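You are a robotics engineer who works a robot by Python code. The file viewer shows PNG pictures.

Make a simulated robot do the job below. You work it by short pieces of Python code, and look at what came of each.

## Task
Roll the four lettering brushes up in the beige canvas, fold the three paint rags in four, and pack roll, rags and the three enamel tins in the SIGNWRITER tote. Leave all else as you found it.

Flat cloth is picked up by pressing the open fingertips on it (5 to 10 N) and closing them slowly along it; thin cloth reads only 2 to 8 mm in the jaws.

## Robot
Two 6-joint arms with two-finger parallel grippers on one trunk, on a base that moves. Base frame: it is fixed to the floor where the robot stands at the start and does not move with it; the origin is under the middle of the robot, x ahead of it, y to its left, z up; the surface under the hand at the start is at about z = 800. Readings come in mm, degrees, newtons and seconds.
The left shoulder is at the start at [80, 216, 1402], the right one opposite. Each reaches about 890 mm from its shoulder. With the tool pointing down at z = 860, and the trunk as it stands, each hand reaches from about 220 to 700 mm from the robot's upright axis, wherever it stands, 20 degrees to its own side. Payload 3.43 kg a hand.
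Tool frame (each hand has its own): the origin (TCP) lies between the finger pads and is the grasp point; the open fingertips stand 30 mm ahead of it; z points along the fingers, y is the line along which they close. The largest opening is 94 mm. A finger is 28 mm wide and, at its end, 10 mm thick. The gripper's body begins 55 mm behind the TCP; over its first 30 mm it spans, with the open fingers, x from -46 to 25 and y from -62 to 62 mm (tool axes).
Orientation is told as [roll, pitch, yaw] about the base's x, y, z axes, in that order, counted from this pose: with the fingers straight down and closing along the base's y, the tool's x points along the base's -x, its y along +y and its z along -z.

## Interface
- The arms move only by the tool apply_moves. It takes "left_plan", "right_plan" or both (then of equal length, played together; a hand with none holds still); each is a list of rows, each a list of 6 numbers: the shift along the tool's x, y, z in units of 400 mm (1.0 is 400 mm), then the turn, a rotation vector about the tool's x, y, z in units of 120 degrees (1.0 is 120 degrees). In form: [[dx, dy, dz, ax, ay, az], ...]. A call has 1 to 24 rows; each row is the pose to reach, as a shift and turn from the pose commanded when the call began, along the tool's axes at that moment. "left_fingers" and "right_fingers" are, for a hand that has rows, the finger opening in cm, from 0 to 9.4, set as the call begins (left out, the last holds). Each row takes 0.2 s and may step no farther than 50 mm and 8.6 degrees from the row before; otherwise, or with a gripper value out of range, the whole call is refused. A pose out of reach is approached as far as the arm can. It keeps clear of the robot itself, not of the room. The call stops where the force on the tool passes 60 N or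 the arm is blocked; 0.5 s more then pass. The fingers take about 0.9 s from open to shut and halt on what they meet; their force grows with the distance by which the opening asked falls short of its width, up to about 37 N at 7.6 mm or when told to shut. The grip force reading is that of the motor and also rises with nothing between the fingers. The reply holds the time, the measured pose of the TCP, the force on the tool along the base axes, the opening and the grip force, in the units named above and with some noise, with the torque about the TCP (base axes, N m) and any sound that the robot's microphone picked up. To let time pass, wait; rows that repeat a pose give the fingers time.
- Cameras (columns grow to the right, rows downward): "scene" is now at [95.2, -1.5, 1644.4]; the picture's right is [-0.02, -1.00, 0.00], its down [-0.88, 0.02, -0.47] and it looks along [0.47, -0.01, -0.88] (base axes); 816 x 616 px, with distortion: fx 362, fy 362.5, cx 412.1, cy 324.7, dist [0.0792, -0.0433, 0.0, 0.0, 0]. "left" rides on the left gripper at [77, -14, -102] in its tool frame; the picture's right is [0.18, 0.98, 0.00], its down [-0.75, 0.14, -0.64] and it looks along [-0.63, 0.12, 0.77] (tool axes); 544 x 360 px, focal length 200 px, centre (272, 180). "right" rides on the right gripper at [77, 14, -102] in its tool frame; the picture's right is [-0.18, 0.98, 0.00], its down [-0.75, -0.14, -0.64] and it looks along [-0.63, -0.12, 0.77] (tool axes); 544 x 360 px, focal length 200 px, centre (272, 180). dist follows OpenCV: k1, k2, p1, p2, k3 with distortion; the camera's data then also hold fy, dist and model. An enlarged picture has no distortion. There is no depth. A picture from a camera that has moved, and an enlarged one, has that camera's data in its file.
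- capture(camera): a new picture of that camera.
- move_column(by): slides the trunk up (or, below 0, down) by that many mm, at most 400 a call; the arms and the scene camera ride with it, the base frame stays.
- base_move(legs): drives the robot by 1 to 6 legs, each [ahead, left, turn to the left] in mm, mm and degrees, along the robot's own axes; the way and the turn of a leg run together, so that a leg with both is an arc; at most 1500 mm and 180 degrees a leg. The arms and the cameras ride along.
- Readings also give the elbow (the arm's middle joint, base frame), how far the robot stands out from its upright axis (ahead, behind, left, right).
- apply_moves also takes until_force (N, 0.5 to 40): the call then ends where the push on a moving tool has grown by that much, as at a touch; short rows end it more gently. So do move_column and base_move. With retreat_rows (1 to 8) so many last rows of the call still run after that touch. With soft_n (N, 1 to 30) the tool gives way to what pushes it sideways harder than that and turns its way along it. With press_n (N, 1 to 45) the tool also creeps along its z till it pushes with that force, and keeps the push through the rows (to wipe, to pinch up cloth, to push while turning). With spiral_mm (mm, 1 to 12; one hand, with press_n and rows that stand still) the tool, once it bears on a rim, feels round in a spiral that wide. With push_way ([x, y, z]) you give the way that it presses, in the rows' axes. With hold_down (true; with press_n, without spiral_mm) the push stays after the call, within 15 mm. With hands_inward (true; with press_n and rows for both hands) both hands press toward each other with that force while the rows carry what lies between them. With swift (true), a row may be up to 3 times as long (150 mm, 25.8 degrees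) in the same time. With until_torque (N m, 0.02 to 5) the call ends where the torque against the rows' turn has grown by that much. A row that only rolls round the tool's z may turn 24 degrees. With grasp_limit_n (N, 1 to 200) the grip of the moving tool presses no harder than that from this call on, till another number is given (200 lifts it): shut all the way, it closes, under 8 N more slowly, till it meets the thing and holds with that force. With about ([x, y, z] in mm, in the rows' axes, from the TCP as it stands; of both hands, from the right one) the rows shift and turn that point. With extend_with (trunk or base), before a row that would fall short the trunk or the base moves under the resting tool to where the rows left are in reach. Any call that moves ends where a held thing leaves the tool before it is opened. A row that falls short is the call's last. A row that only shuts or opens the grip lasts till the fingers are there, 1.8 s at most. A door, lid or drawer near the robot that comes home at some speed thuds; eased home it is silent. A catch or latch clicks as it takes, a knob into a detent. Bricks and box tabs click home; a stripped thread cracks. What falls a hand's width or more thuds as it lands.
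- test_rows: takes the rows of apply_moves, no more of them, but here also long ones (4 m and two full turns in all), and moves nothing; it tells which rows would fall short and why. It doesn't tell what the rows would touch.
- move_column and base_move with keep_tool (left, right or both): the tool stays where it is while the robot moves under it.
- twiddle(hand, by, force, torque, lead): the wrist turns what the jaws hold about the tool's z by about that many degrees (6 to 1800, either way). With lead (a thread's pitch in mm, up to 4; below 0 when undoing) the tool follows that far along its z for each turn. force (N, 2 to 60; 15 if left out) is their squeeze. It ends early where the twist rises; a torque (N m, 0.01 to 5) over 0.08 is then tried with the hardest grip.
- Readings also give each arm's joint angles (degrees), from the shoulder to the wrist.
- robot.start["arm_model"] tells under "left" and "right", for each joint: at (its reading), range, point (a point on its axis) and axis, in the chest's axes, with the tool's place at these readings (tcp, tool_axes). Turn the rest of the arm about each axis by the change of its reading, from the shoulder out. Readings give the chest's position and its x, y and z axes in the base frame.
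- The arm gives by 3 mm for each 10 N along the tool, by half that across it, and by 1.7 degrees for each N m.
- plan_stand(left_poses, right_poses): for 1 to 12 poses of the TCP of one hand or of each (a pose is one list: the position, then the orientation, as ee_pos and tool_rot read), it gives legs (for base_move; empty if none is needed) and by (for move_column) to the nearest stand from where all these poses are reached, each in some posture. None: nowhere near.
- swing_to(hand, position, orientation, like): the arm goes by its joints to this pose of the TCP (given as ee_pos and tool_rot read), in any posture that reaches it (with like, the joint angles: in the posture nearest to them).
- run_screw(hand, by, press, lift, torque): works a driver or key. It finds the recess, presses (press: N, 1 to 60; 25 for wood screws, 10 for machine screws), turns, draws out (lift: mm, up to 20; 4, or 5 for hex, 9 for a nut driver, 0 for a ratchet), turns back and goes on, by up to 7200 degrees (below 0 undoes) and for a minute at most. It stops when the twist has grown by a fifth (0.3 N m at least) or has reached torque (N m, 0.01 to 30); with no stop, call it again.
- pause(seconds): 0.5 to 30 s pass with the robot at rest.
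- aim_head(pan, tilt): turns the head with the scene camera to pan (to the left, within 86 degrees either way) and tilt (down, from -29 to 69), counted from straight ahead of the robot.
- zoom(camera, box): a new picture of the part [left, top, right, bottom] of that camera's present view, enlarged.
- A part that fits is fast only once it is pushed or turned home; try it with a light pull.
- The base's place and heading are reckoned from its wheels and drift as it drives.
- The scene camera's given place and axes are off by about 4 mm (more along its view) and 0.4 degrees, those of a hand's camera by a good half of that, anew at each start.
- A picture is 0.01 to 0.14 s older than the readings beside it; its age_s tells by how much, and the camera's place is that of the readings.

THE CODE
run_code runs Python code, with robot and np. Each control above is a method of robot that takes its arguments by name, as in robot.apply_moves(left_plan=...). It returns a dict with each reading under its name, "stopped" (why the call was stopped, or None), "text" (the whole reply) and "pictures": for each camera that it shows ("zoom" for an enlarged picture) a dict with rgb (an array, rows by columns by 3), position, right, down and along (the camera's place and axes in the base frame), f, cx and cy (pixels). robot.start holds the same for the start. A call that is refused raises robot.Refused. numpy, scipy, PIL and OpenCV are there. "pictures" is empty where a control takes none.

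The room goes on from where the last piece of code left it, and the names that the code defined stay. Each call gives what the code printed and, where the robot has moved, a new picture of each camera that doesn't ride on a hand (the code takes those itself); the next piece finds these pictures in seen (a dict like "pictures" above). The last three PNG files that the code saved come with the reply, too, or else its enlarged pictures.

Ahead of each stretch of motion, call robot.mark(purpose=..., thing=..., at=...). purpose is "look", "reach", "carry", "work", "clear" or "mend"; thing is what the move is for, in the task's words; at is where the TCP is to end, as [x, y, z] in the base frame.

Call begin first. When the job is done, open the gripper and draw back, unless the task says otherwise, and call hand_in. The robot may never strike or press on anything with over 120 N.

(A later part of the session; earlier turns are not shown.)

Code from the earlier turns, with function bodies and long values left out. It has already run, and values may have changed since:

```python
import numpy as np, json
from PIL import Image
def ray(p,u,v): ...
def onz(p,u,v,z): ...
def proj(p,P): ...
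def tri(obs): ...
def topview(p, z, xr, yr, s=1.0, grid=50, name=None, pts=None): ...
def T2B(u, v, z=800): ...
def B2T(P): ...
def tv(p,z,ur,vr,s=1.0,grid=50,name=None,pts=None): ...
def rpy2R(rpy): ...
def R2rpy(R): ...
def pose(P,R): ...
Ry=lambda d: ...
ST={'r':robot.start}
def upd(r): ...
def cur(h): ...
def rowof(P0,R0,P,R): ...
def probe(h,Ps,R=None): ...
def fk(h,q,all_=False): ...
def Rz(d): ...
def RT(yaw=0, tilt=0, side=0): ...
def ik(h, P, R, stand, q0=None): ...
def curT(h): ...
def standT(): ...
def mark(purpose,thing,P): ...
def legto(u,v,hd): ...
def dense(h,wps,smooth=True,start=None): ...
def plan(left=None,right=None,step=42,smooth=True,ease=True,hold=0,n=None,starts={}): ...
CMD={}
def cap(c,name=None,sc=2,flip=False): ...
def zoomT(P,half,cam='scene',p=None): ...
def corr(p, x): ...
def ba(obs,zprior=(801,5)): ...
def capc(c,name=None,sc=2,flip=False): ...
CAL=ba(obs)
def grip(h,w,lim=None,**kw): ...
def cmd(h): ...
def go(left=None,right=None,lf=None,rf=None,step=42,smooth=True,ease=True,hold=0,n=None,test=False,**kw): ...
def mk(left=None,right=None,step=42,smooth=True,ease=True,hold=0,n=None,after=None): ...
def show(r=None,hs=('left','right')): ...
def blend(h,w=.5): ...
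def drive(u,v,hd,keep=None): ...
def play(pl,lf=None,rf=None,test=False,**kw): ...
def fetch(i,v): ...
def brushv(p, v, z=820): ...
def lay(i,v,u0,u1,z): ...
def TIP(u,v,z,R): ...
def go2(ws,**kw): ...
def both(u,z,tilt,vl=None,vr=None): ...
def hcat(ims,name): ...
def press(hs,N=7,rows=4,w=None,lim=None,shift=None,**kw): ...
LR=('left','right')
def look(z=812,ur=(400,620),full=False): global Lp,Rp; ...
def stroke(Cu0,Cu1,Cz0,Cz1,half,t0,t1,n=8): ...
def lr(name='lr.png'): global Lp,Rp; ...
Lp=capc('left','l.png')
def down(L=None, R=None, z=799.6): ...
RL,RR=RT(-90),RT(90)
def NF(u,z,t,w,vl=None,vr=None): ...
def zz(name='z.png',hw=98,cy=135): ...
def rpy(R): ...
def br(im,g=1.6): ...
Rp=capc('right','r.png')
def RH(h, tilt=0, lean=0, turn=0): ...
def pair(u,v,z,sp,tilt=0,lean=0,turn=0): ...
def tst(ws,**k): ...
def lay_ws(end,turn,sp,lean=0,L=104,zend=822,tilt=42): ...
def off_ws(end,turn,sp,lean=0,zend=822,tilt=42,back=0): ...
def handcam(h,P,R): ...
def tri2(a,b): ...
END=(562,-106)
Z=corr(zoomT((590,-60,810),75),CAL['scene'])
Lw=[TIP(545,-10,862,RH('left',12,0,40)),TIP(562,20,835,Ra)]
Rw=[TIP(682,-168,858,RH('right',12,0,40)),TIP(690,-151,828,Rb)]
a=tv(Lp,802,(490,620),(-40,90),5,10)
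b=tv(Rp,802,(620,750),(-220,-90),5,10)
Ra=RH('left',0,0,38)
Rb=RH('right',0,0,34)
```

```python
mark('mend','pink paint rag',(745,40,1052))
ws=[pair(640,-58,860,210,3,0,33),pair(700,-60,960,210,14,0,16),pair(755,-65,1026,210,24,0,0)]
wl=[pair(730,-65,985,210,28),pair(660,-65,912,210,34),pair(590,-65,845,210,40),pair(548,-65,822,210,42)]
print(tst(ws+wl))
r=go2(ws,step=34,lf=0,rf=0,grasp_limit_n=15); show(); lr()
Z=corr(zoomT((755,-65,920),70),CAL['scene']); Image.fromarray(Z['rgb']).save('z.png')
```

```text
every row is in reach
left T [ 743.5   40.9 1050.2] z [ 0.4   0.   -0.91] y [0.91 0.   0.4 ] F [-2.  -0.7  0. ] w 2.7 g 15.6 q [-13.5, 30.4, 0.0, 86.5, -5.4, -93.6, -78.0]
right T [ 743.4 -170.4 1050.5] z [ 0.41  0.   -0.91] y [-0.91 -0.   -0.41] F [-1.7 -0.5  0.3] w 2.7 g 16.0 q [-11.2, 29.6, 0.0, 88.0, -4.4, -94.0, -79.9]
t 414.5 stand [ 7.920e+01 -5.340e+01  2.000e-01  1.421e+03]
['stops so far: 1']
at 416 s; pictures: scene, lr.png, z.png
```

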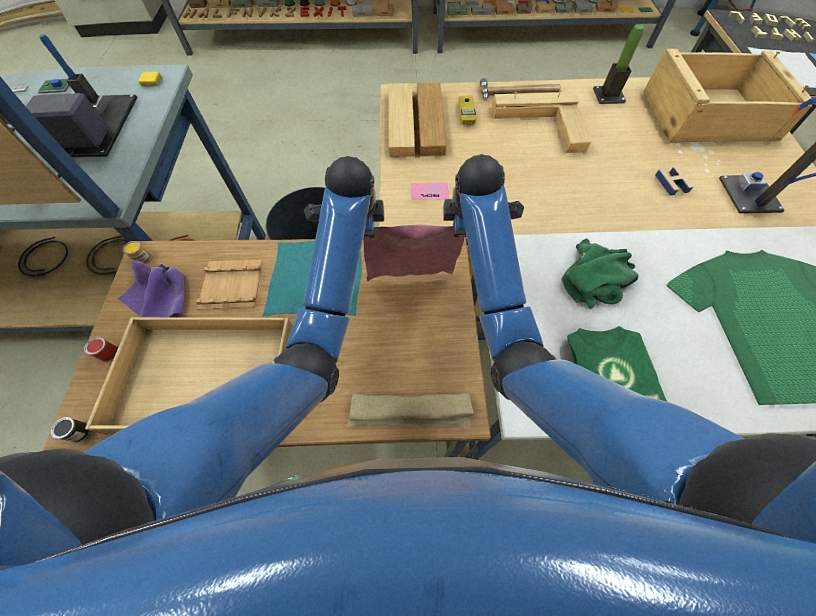

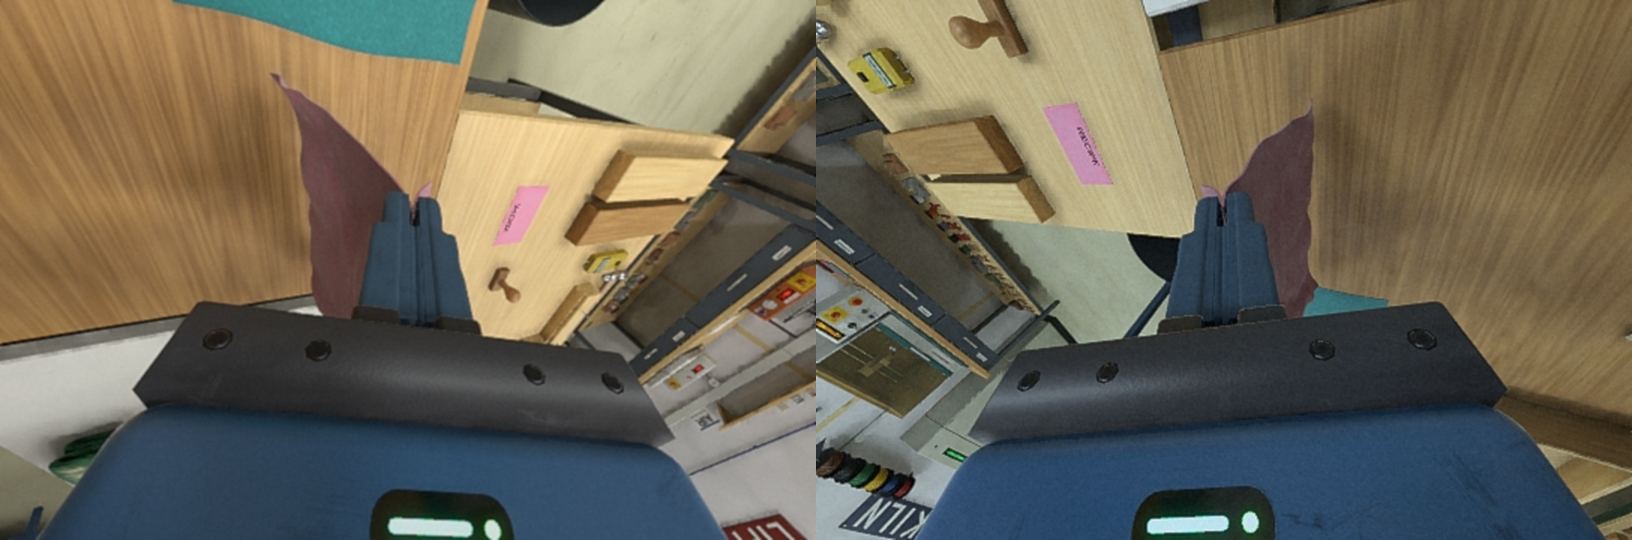

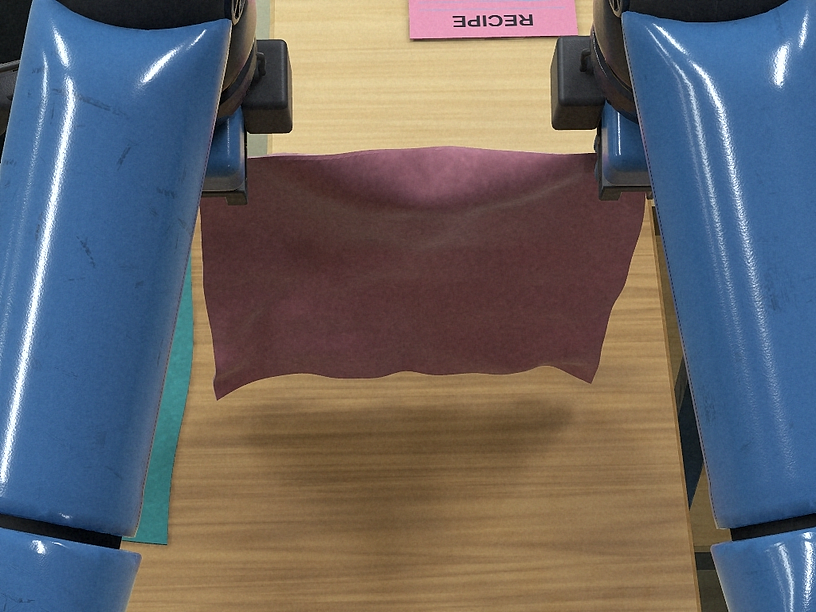

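```python
mark('mend','pink paint rag',(515,40,845))
wl=[pair(735,-65,1000,211,27),pair(698,-65,978,211,30),pair(645,-65,920,211,35),pair(580,-65,848,211,40),pair(538,-65,822,211,42)]
r=go2(wl,step=28)
mark('clear','pink paint rag',(490,40,885))
r=go([cmd('left')],[cmd('right')],lf=22,rf=22,n=1,hold=1,grasp_limit_n=200)
r=go2(off_ws((538,-65),0,211,0,back=6),step=18,ease=False); show(); lr()
Z=corr(zoomT((620,-65,810),75),CAL['scene']); tv(Z,802,(460,790),(-230,110),2.5,25,'top.png')
```

```text
left T [480.2  40.2 882.5] z [ 0.59  0.   -0.81] y [ 0.81 -0.    0.59] F [-2.8  1.1 -0.4] w 21.8 g 0.1 q [-30.9, -19.3, 0.0, 112.7, -19.7, -62.9, -55.2]
right T [ 480.3 -171.   881.8] z [ 0.59  0.   -0.81] y [-0.81  0.   -0.59] F [-2.5  0.4 -0.2] w 21.8 g 0.0 q [-26.6, -21.1, 0.0, 113.7, -17.7, -60.6, -58.8]
t 421.1 stand [ 7.930e+01 -5.340e+01  2.000e-01  1.421e+03]
['stops so far: 1']
at 421 s; pictures: scene, lr.png, top.png
```

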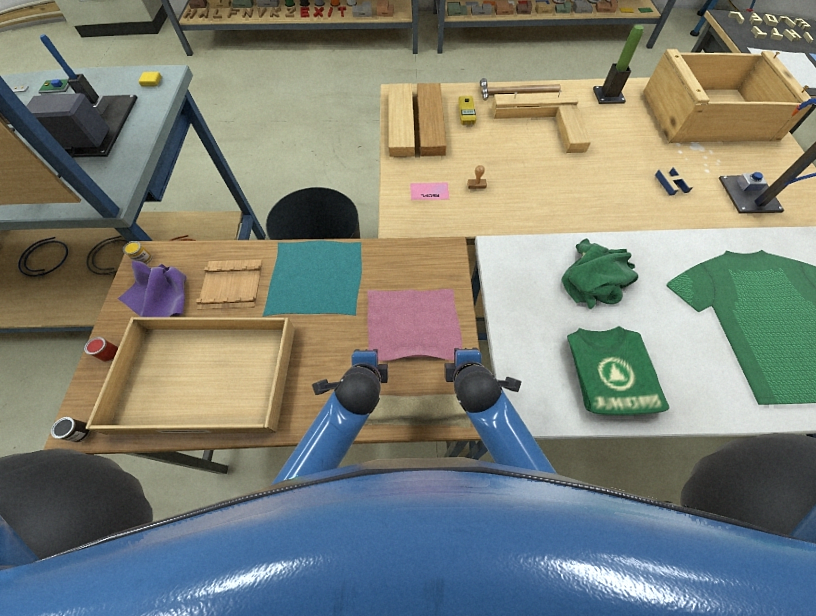

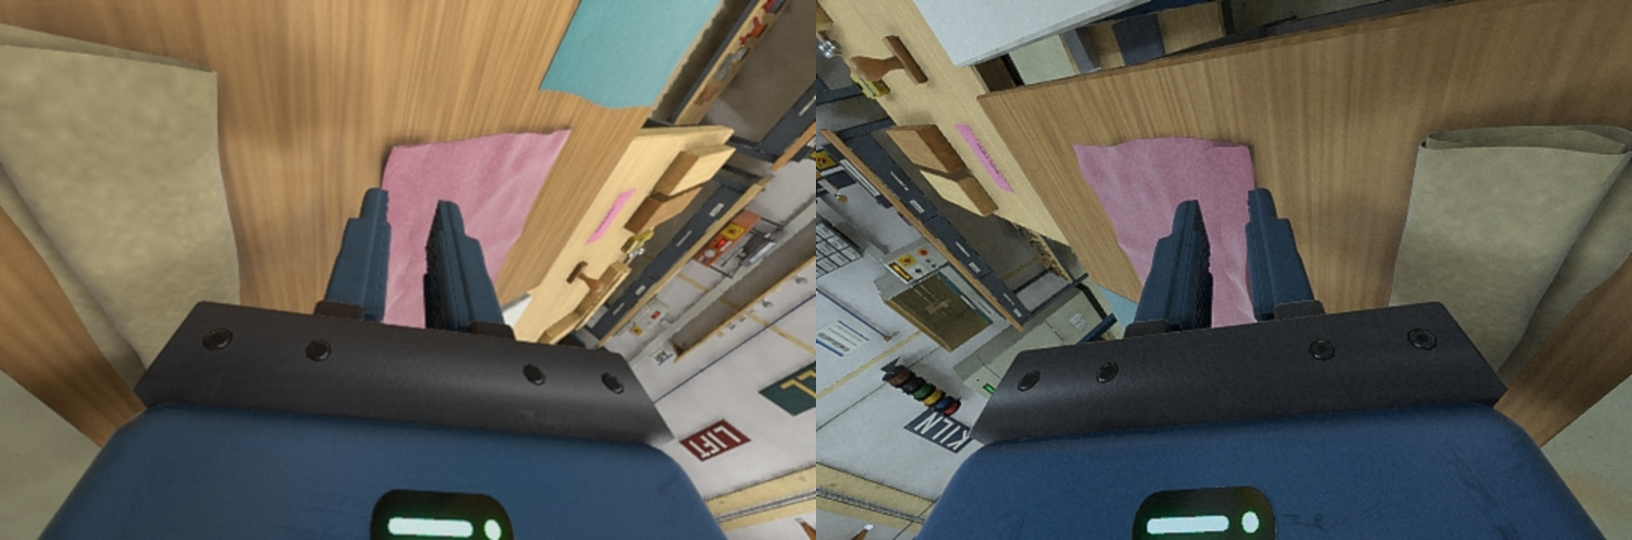

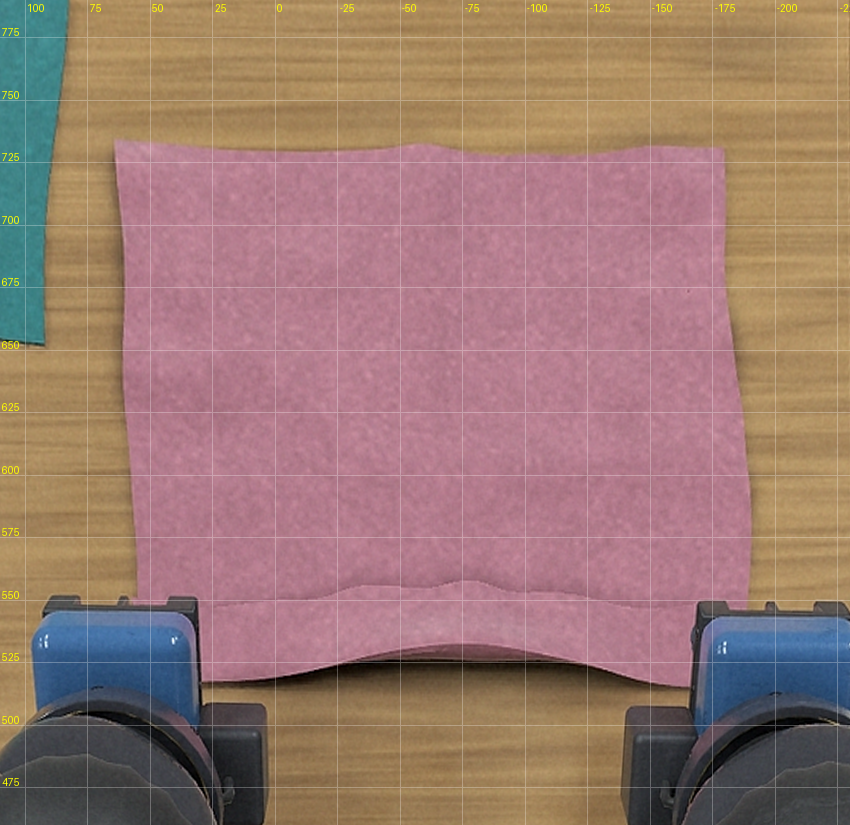

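```python
mark('reach','pink paint rag',(612,43,850))
Lw=[TIP(560,42,860,RH('left',16)),TIP(612,43,824,RL)]; Rw=[TIP(558,-172,860,RH('right',16)),TIP(609,-172.5,824,RR)]
r=go(Lw,Rw,lf=48,rf=48); show(); lr()
a=tv(Lp,802,(490,760),(-20,90),3,10); b=tv(Rp,802,(490,760),(-220,-110),3,10)
hcat([a,b],'top.png')
```

```text
left T [611.4  43.5 855. ] z [ 0.01  0.   -1.  ] y [1.   0.   0.01] F [-0.7 -0.1  2.2] w 47.7 g 0.1 q [-14.6, 18.3, 0.0, 73.2, -0.1, -91.2, -75.3]
right T [ 607.9 -172.4  854.1] z [-0.01 -0.   -1.  ] y [-1.   -0.    0.01] F [-1.4 -0.  -0.3] w 47.7 g 0.0 q [-12.3, 17.1, 0.0, 74.7, 0.0, -92.2, -77.7]
t 422.9 stand [ 7.910e+01 -5.350e+01  2.000e-01  1.421e+03]
['stops so far: 1']
at 423 s; pictures: scene, lr.png, top.png
```

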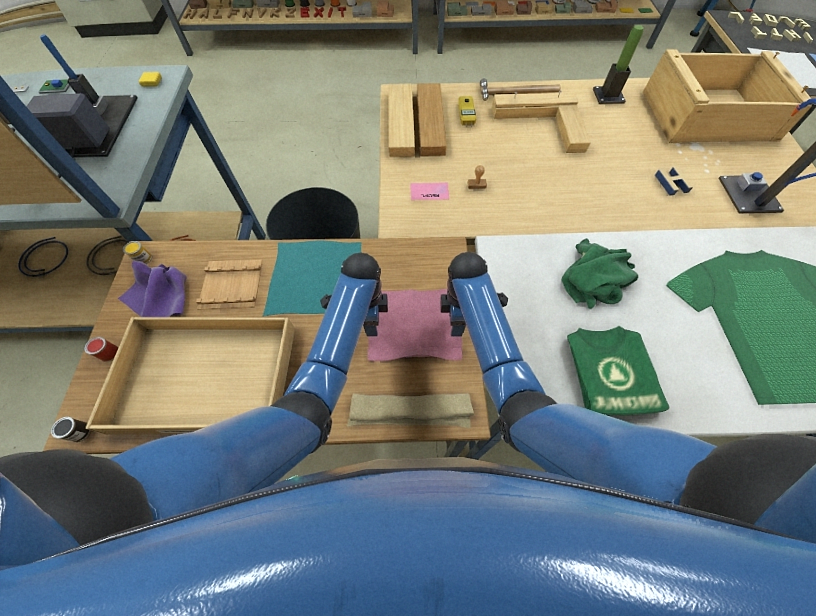

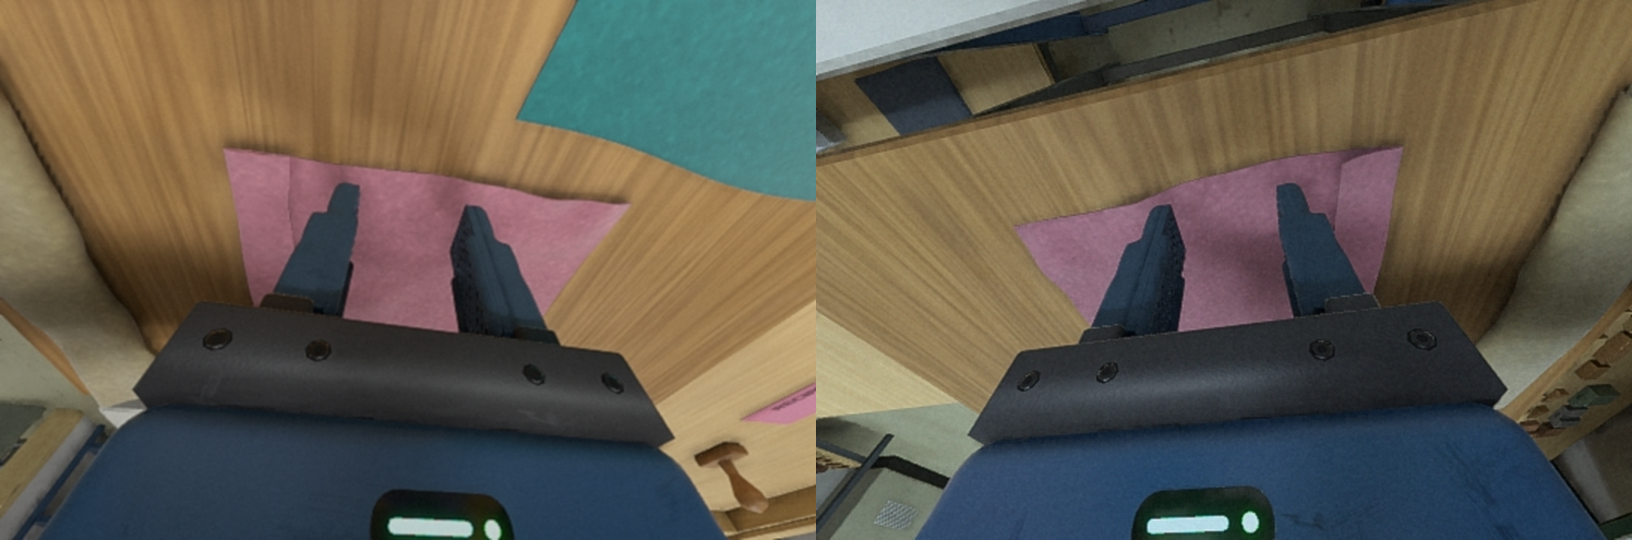

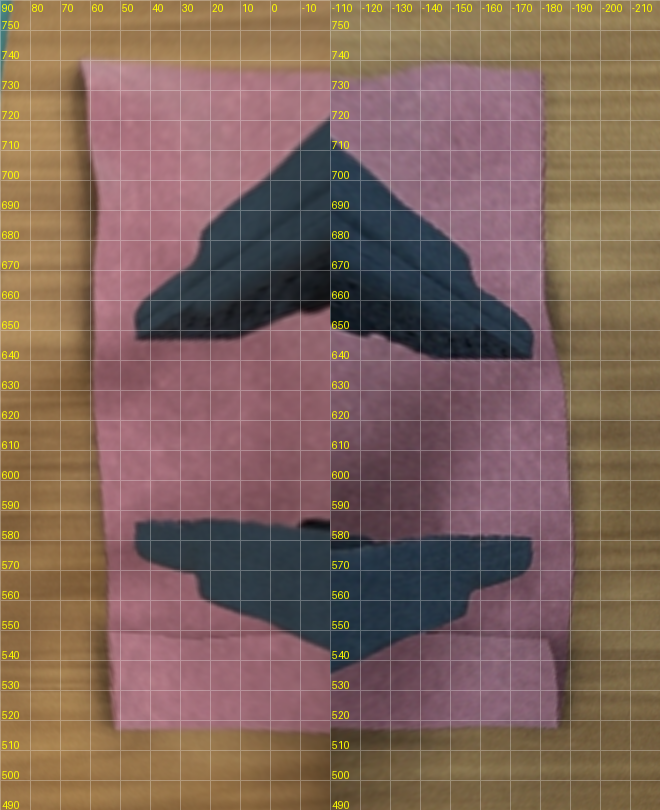

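```python
def pinch(L,R,z=799.1,lim=7):
    f=lambda w:[TIP(w[0],w[1],812,w[2]),TIP(w[0],w[1],805,w[2]),TIP(w[0],w[1],z,w[2])] if w else None
    go(f(L),f(R),step=8,ease=False,smooth=False); show()
    grip([h for h,w in zip(LR,(L,R)) if w],0,lim); CMD.clear(); show()
    return ST['r']['left_width'],ST['r']['right_width']
mark('reach','pink paint rag',(611.5,41.5,831))
wl_,wr_=pinch((611.5,41.5,RL),(611.5,-172.5,RR)); zz('z2.png',hw=110,cy=140)
if 1.5<wl_<6 and 1.5<wr_<6:
    mark('work','pink paint rag',(630,42,960))
    r=go2([pair(613,-65.5,860,214,2),pair(630,-60,934,214,8,0,8)],step=30,lf=0,rf=0,grasp_limit_n=15); show()
    Z=corr(zoomT((630,-65,880),70),CAL['scene']); Image.fromarray(Z['rgb']).save('z.png')
    zz('z3.png',hw=70,cy=105)
```

```text
left T [611.8  41.1 831.5] z [ 0.01  0.   -1.  ] y [1.   0.   0.01] F [-1.9  1.4 10.1] w 47.5 g 0.0 q [-14.9, 19.1, 0.0, 67.6, -0.2, -86.5, -75.1]
right T [ 612.3 -172.4  831.6] z [ 0. -0. -1.] y [-1. -0. -0.] F [ 0.5 -1.1  6. ] w 47.5 g 0.0 q [-12.3, 18.1, 0.0, 69.1, -0.2, -87.1, -77.7]
t 424.1 stand [ 7.9200e+01 -5.3400e+01  2.0000e-01  1.4213e+03]
['stops so far: 1']
left T [612.2  40.8 831.4] z [ 0.01 -0.   -1.  ] y [ 1.   -0.    0.01] F [-1.9  0.   8.1] w 2.7 g 18.3 q [-14.9, 19.0, 0.0, 67.8, 0.0, -86.6, -75.4]
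right T [ 612.2 -171.9  831.5] z [ 0.01 -0.   -1.  ] y [-1.   -0.   -0.01] F [-1.  -0.3  4.7] w 2.7 g 18.2 q [-12.3, 18.0, 0.0, 69.4, -0.2, -87.1, -77.5]
t 428.1 stand [ 7.920e+01 -5.340e+01  2.000e-01  1.421e+03]
['stops so far: 1']
left T [611.8  46.6 961.1] z [ 0.13  0.01 -0.99] y [0.98 0.14 0.13] F [-1.3 -0.4  0.6] w 2.5 g 17.8 q [-15.4, 15.5, 0.0, 96.1, -2.8, -104.6, -67.6]
right T [ 642.  -167.3  961.5] z [ 0.13  0.02 -0.99] y [-0.98 -0.14 -0.13] F [-0.8 -0.1  0.1] w 2.7 g 17.9 q [-12.3, 19.2, 0.0, 90.8, -0.7, -102.3, -85.6]
t 429.5 stand [ 7.930e+01 -5.340e+01  2.000e-01  1.421e+03]
['stops so far: 1']
at 430 s; pictures: scene, z2.png, z.png, z3.png
```

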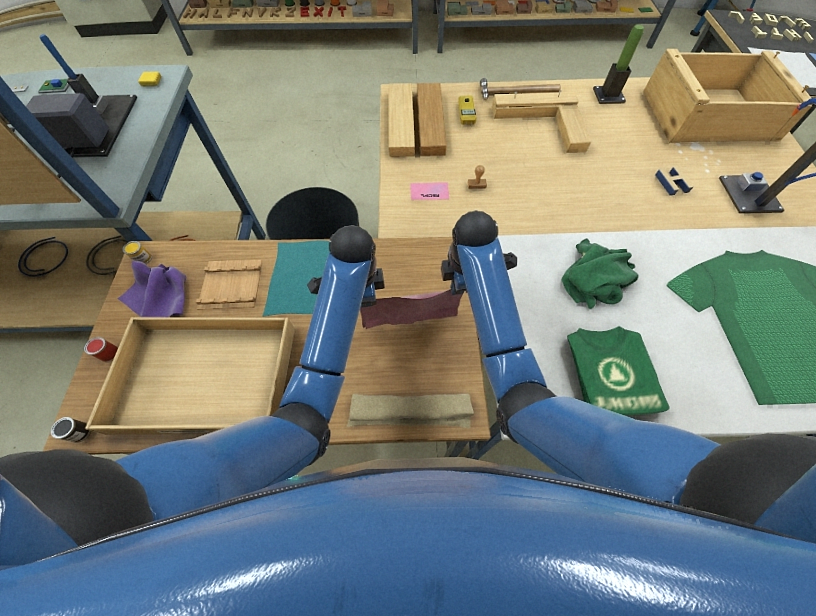

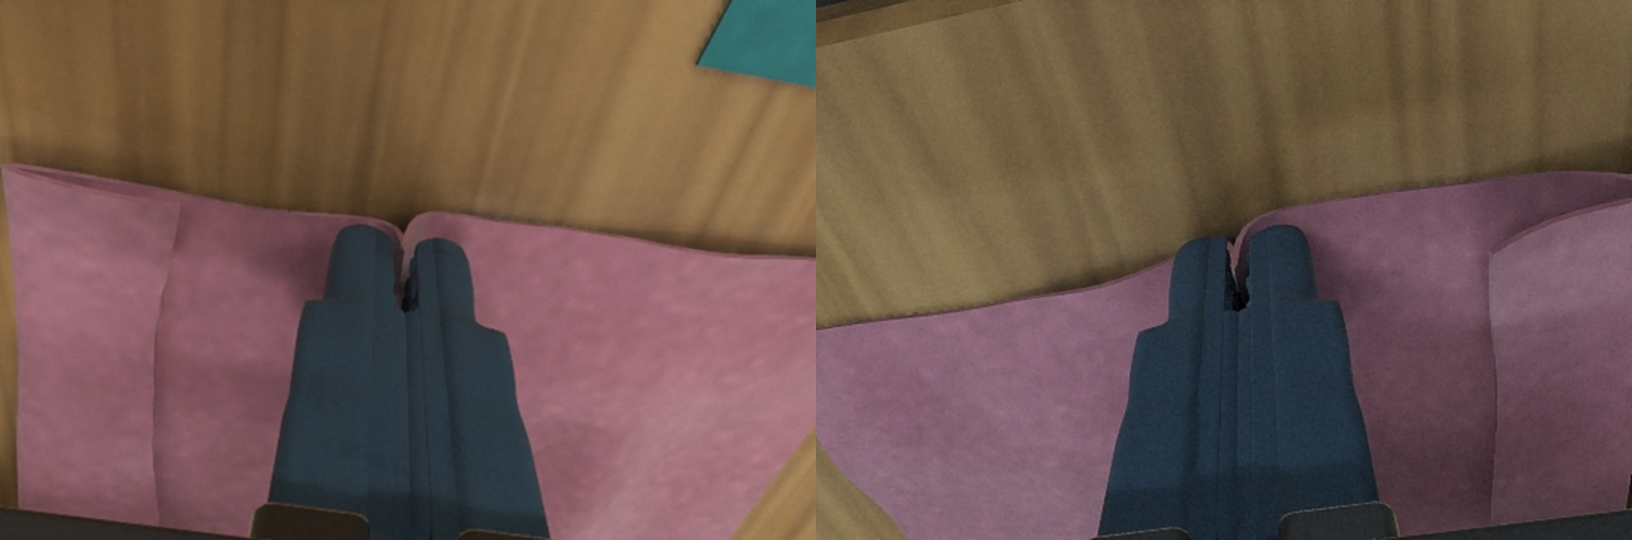

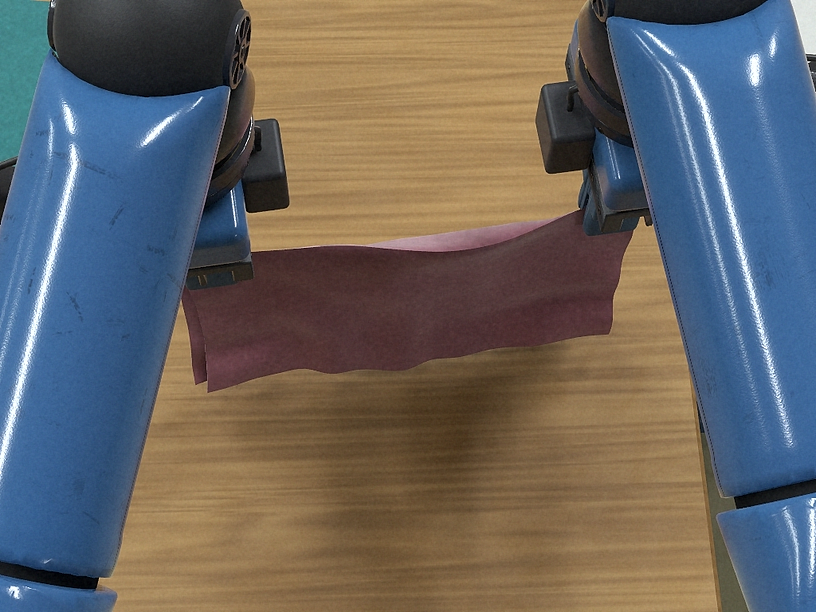

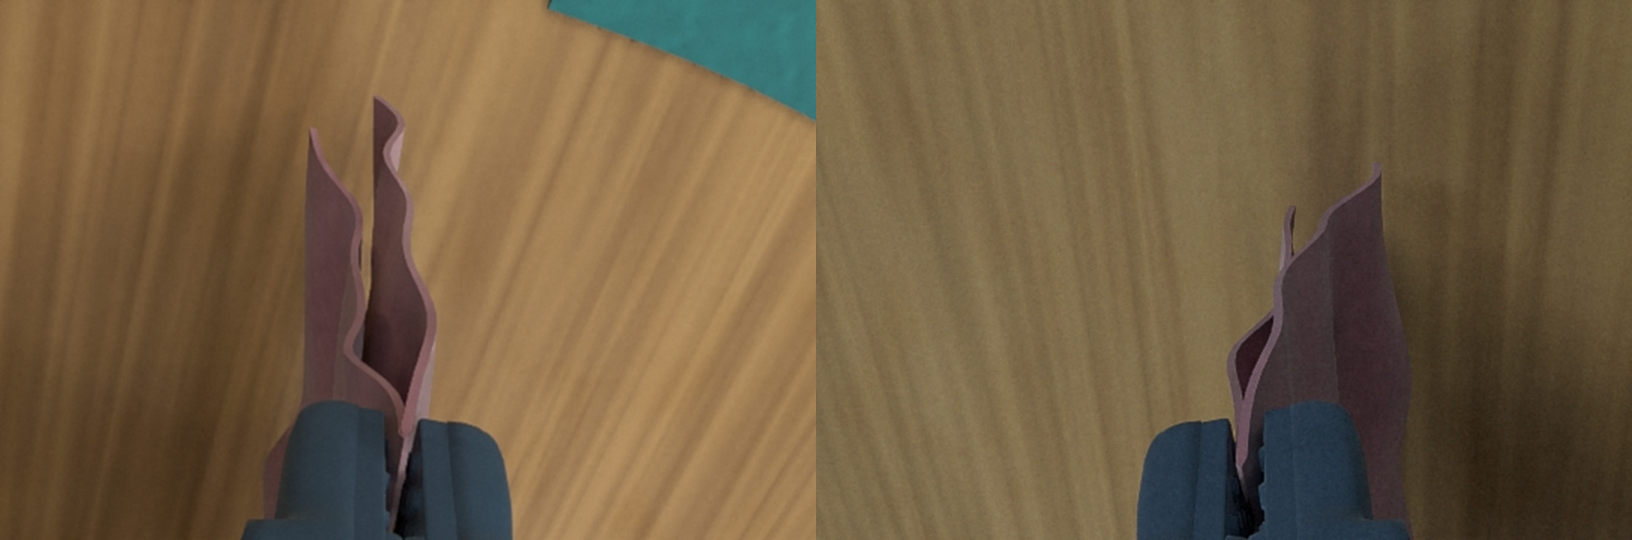

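```python
def lay_ws(end,turn,sp,lean=0,L=100,zend=822,tilt=42,drag=15,z0=800):
    d=Rz(turn)@np.array([1.,0,0]); out=[]; h=zend-z0; D=np.sqrt(L*L-h*h)+drag
    for s,z,t in ((D+18,z0+L+24,9),(D,z0+L,17),(D*.72,z0+h+(L-h)*.77,26),(D*.4,z0+h+(L-h)*.39,tilt-7),(D*.16,z0+h+(L-h)*.12,tilt-1),(0,zend,tilt)):
        out.append(pair(end[0]+d[0]*s,end[1]+d[1]*s,z,sp,t,lean,turn))
    return out
END=(590,-104)
ws=[pair(655,-35,938,214,8,0,28)]+lay_ws(END,48,214)
t_=tst(ws+off_ws(END,48,214,back=6)); print(t_)
if t_.startswith('every'):
    mark('work','pink paint rag',(497,-47,845))
    r=go2(ws,step=24)
    mark('clear','pink paint rag',(472,-75,882))
    r=go([cmd('left')],[cmd('right')],lf=22,rf=22,n=1,hold=1,grasp_limit_n=200)
    r=go2(off_ws(END,48,214,back=6),step=18,ease=False); show(); lr()
    Z=corr(zoomT((615,-60,810),75),CAL['scene']); tv(Z,803,(440,780),(-230,110),2.5,25,'top.png')
```

```text
every row is in reach
left T [472.2 -75.8 881.6] z [ 0.4   0.44 -0.81] y [0.54 0.6  0.59] F [-2.3  1.9  1.9] w 21.6 g 0.0 q [-54.7, 6.9, 0.0, 86.5, -35.9, -100.0, 8.1]
right T [ 630.2 -219.4  882.7] z [ 0.39  0.43 -0.81] y [-0.54 -0.6  -0.58] F [-0.9 -0.3 -1. ] w 21.8 g 0.2 q [5.5, 5.5, 0.0, 88.5, 29.3, -72.9, -146.7]
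t 438.8 stand [ 7.920e+01 -5.340e+01  2.000e-01  1.421e+03]
['stops so far: 1']
at 439 s; pictures: scene, lr.png, top.png
```

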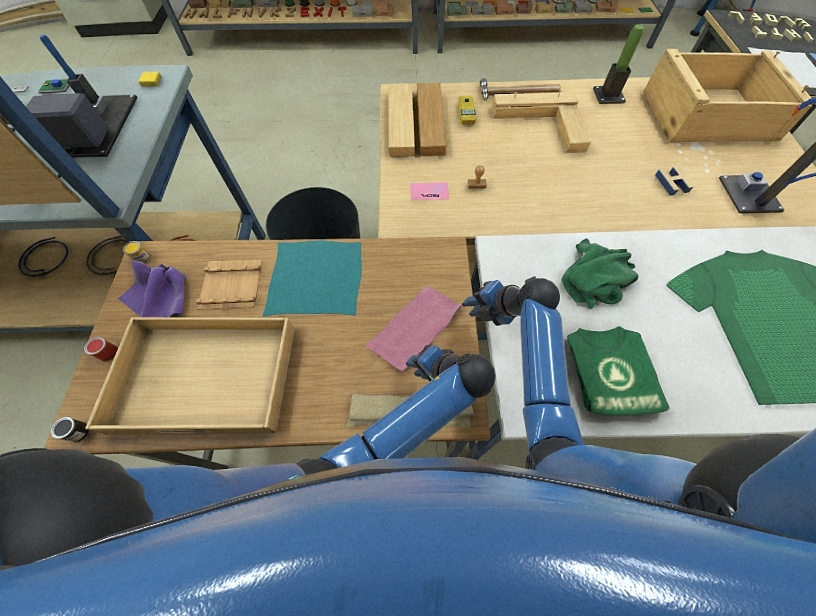

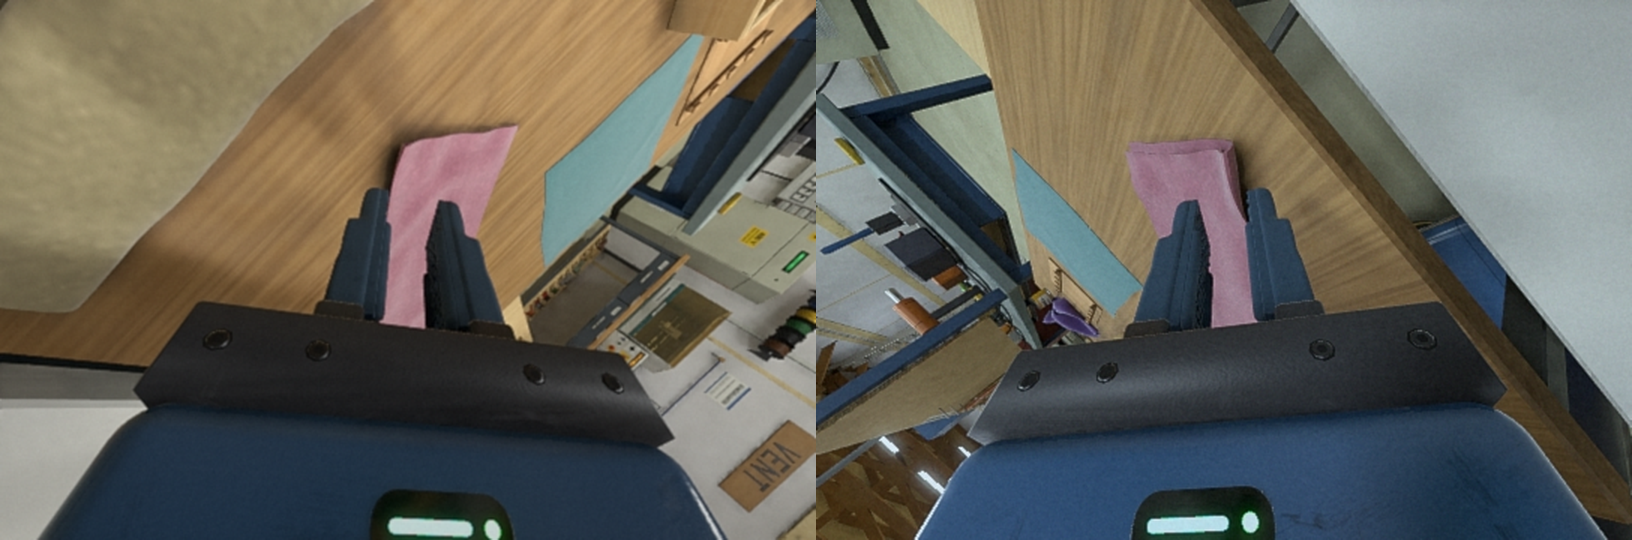

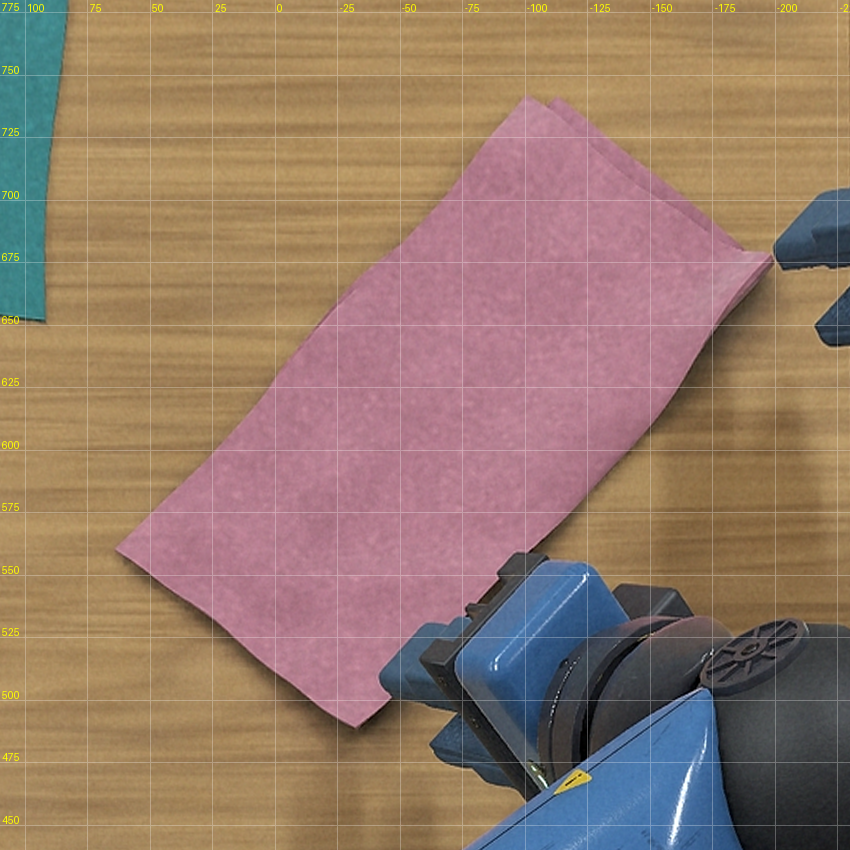

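```python
for sp,l in ((76,-4),(76,-6),(76,-7),(76,-8),(76,-9),(70,-8),(70,-9),(70,-10)):
    print(sp,l,tst([pair(590,-100,880,190,10,-3,5),pair(619,-70,850,110,0,l,-39),pair(619,-70,801,sp,0,l,-39)])[:150])
```

```text
76 -4 every row is in reach
76 -6 every row is in reach
76 -7 every row is in reach
76 -8 every row is in reach
76 -9 every row is in reach
70 -8 every row is in reach
70 -9 every row is in reach
70 -10 every row is in reach
at 439 s; pictures: scene
```

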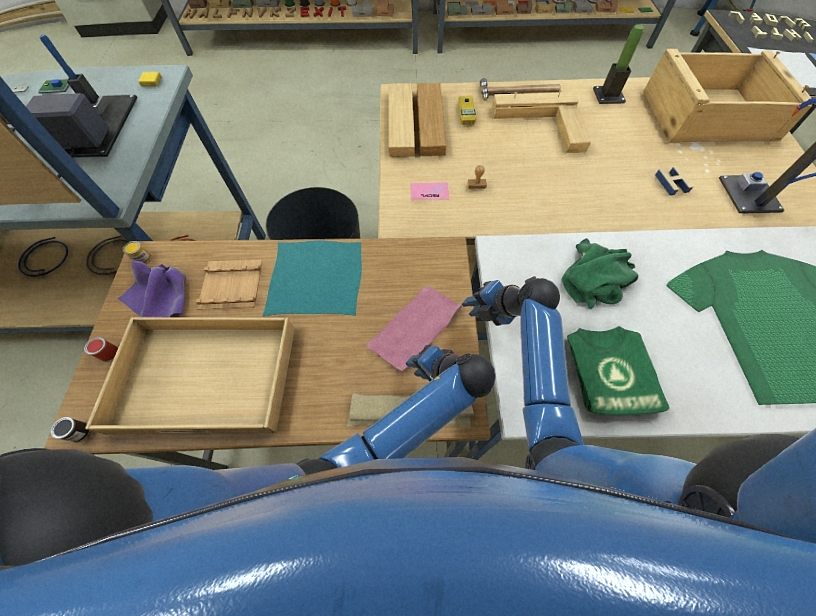

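```python
for turn in (0,-39):
  for sp in (130,120,110,100,90,70,50):
    print(turn,sp,tst([pair(590,-100,880,190,10,0,5),pair(619,-70,850,160,0,0,turn),pair(619,-70,801,sp,0,0,turn)])[:170])
for sp,l in ((60,-4),(50,-4),(40,-4),(50,-8),(40,-8),(30,-8)):
    print(sp,l,tst([pair(590,-100,880,190,10,-3,5),pair(619,-70,850,130,0,l,-39),pair(619,-70,801,sp,0,l,-39)])[:170])
```

```text
0 130 every row is in reach
0 120 every row is in reach
0 110 every row is in reach
0 100 every row is in reach
0 90 every row is in reach
0 70 every row is in reach
0 50 left hand would fall short: row 11 (row 11: the arm would meet the other arm; short by 27.0 mm and 0.0 degrees; another posture of the arm reaches the last pose; with ext
-39 130 every row is in reach
-39 120 every row is in reach
-39 110 every row is in reach
-39 100 every row is in reach
-39 90 every row is in reach
-39 70 left hand would fall short: row 15 (row 15: the arm would meet the other arm; short by 10.0 mm and 0.0 degrees; another posture of the arm reaches the last pose; with ext
-39 50 left hand would fall short: row 15 (row 15: the arm would meet the other arm; short by 26.0 mm and 0.0 degrees; another posture of the arm reaches the last pose; with ext
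60 -4 every row is in reach
50 -4 left hand would fall short: row 15 (row 15: the arm would meet the other arm; short by 5.0 mm and 0.0 degrees; another posture of the arm reaches the last pose; with exte
40 -4 left hand would fall short: row 15 (row 15: the arm would meet the other arm; short by 11.0 mm and 0.0 degrees; another posture of the arm reaches the last pose; with ext
50 -8 every row is in reach
40 -8 every row is in reach
30 -8 every row is in reach
at 439 s; pictures: scene
```

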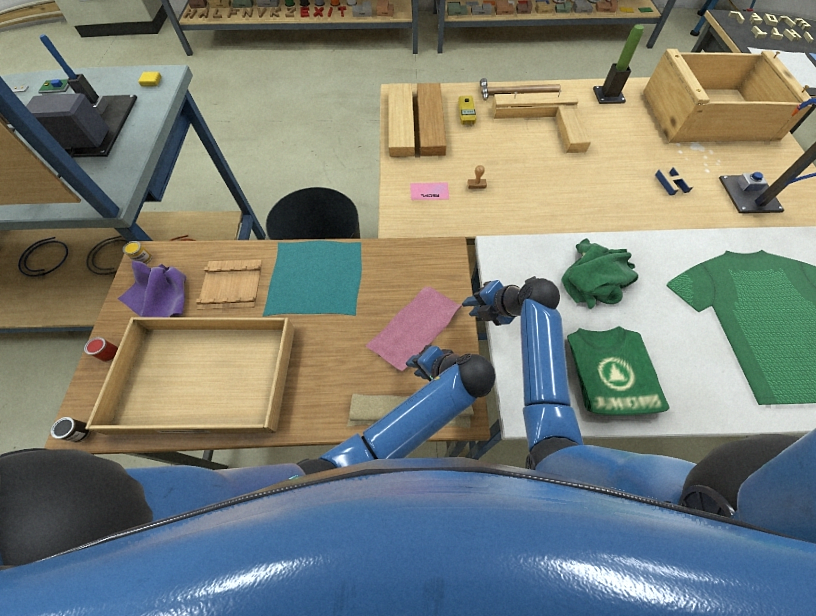

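```python
ws=[pair(585,-110,875,200,16,-2,20),pair(612,-78,862,140,3,-7,-25),pair(619,-70,832,78,0,-9,-39)]
t_=tst(ws+[pair(619,-70,801,76,0,-9,-39)],hold=3); print(t_)
if t_.startswith('every'):
    mark('reach','pink paint rag',(645,-38,862))
    r=go2(ws,lf=88,rf=88,step=36); show(); lr()
    a=tv(Lp,803,(470,770),(-220,80),2.6,25); b=tv(Rp,803,(470,770),(-220,80),2.6,25)
    hcat([a,b],'top.png')
    Z=zoomT((620,-70,880),70); Image.fromarray(Z['rgb']).save('z.png')
```

```text
every row is in reach
left T [646.5 -35.6 861.6] z [-0.1  -0.12 -0.99] y [ 0.78 -0.63 -0.  ] F [-0.8  0.6  1.3] w 87.6 g 0.1 q [-18.8, 32.1, 0.0, 52.0, 8.3, -87.5, -111.1]
right T [ 591.7 -103.5  861.6] z [ 0.1   0.12 -0.99] y [-0.78  0.63 -0.  ] F [-0.5 -0.5  0. ] w 88.0 g 0.1 q [-19.1, 12.6, 0.0, 82.0, 4.5, -86.9, -31.8]
t 442.3 stand [ 7.930e+01 -5.340e+01  2.000e-01  1.421e+03]
['stops so far: 1']
at 442 s; pictures: scene, lr.png, top.png, z.png
```

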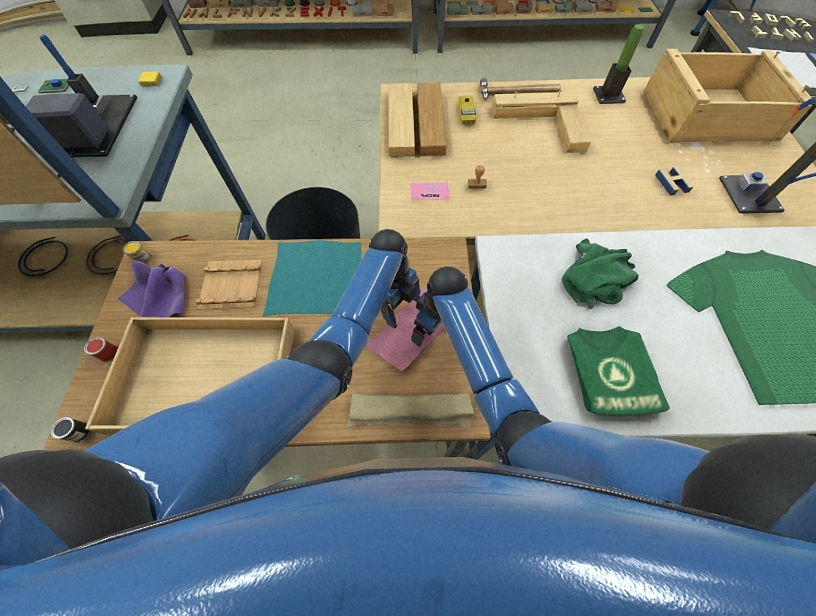

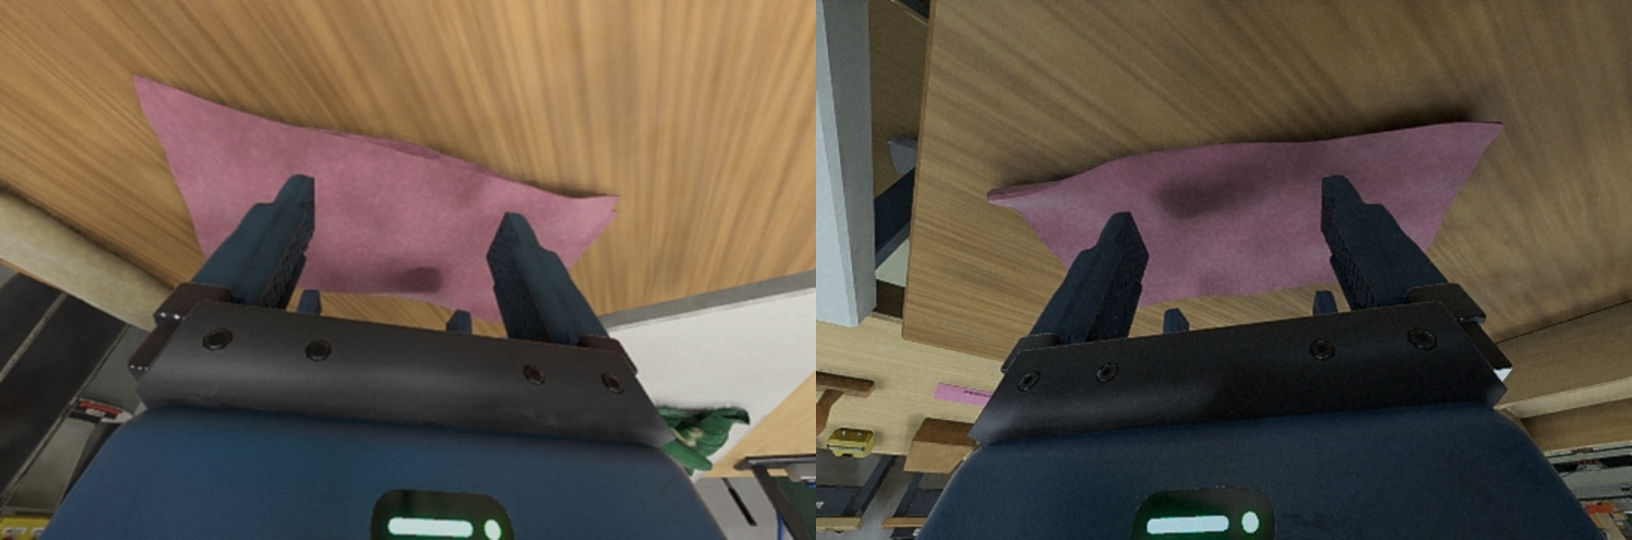

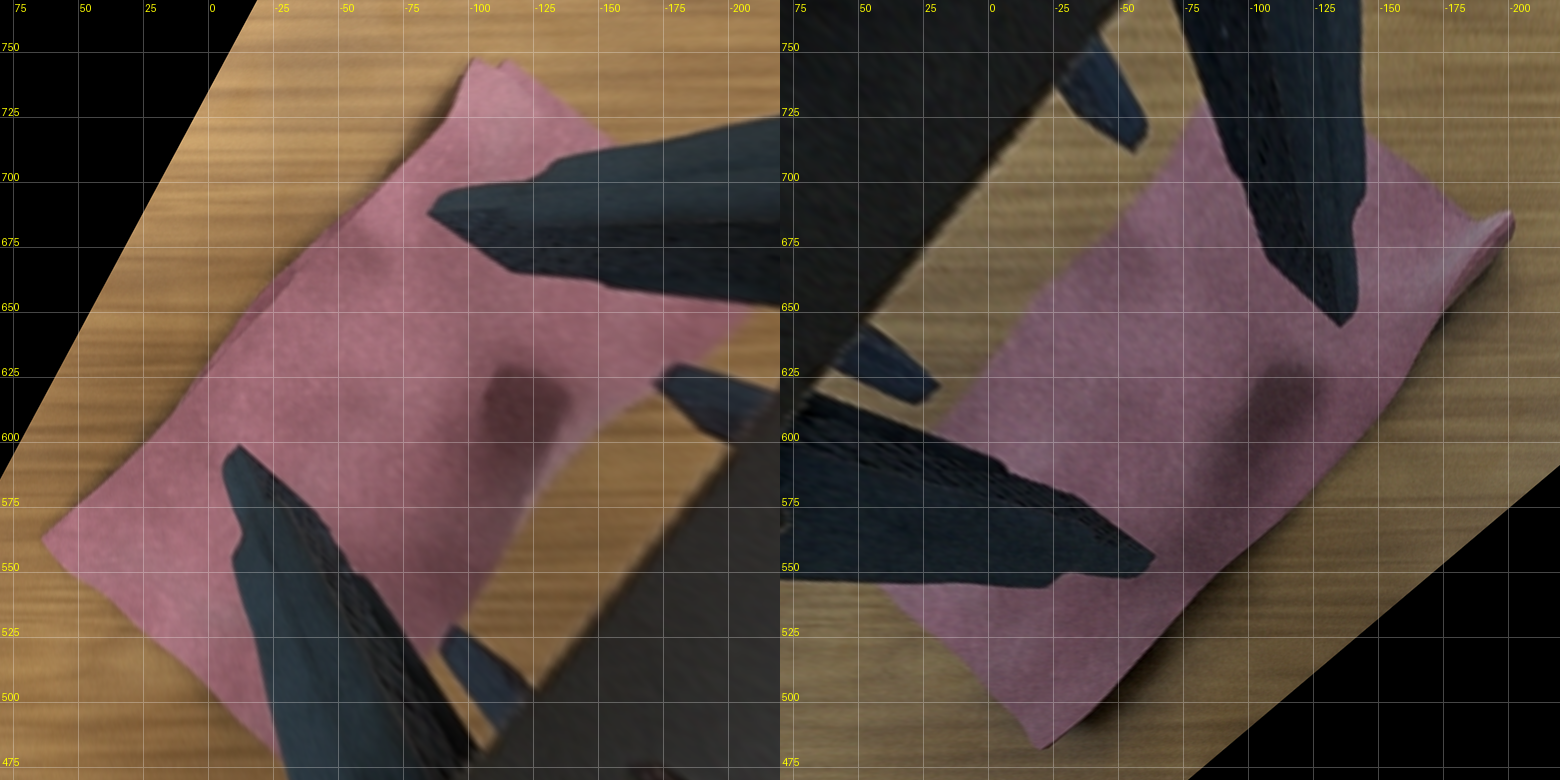

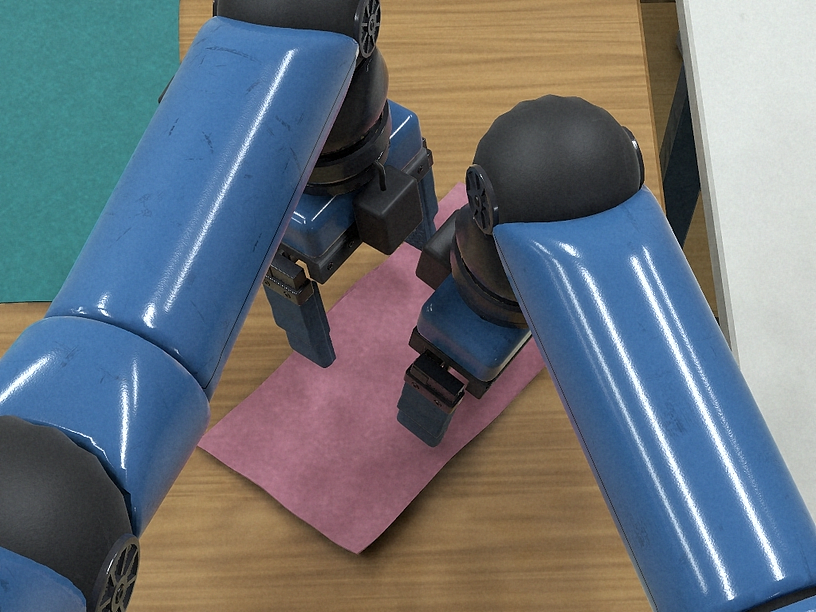

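```python
C2=(618,-70); T2=-42
mark('work','pink paint rag',(645,-40,832))
r=go2([pair(*C2,813,75,0,-9.3,T2),pair(*C2,806,75,0,-9.3,T2),pair(*C2,800.3,75,0,-9.3,T2)],step=8,ease=False,smooth=False); show()
r=grip(LR,40,7); show(); lr()
Z=zoomT((620,-70,830),50); Image.fromarray(Z['rgb']).save('z.png')
```

```text
left T [647.1 -38.8 834.1] z [-0.11 -0.12 -0.99] y [ 0.74 -0.67  0.  ] F [ 0.  -0.4  9.9] w 87.6 g 0.1 q [-19.0, 35.6, 0.0, 40.4, 8.6, -79.8, -114.9]
right T [ 589.5 -101.3  833.4] z [ 0.11  0.12 -0.99] y [-0.74  0.67  0.  ] F [-0.5 -0.2  9.2] w 88.0 g 0.0 q [-19.4, 12.8, 0.0, 76.4, 4.5, -81.1, -28.8]
t 443.6 stand [ 7.9200e+01 -5.3400e+01  2.0000e-01  1.4213e+03]
['stops so far: 1']
left T [646.6 -39.2 834. ] z [-0.1  -0.12 -0.99] y [ 0.75 -0.67  0.  ] F [-2.3 -0.2 11.3] w 40.4 g 1.1 q [-19.1, 35.2, 0.0, 41.3, 8.4, -80.0, -114.5]
right T [ 589.6 -101.2  833.6] z [ 0.11  0.12 -0.99] y [-0.74  0.67 -0.  ] F [ 0.7 -1.8  7.4] w 39.1 g 0.5 q [-19.5, 12.6, 0.0, 76.8, 4.5, -81.0, -28.8]
t 448.7 stand [ 7.930e+01 -5.340e+01  2.000e-01  1.421e+03]
['stops so far: 1']
at 449 s; pictures: scene, lr.png, z.png
```

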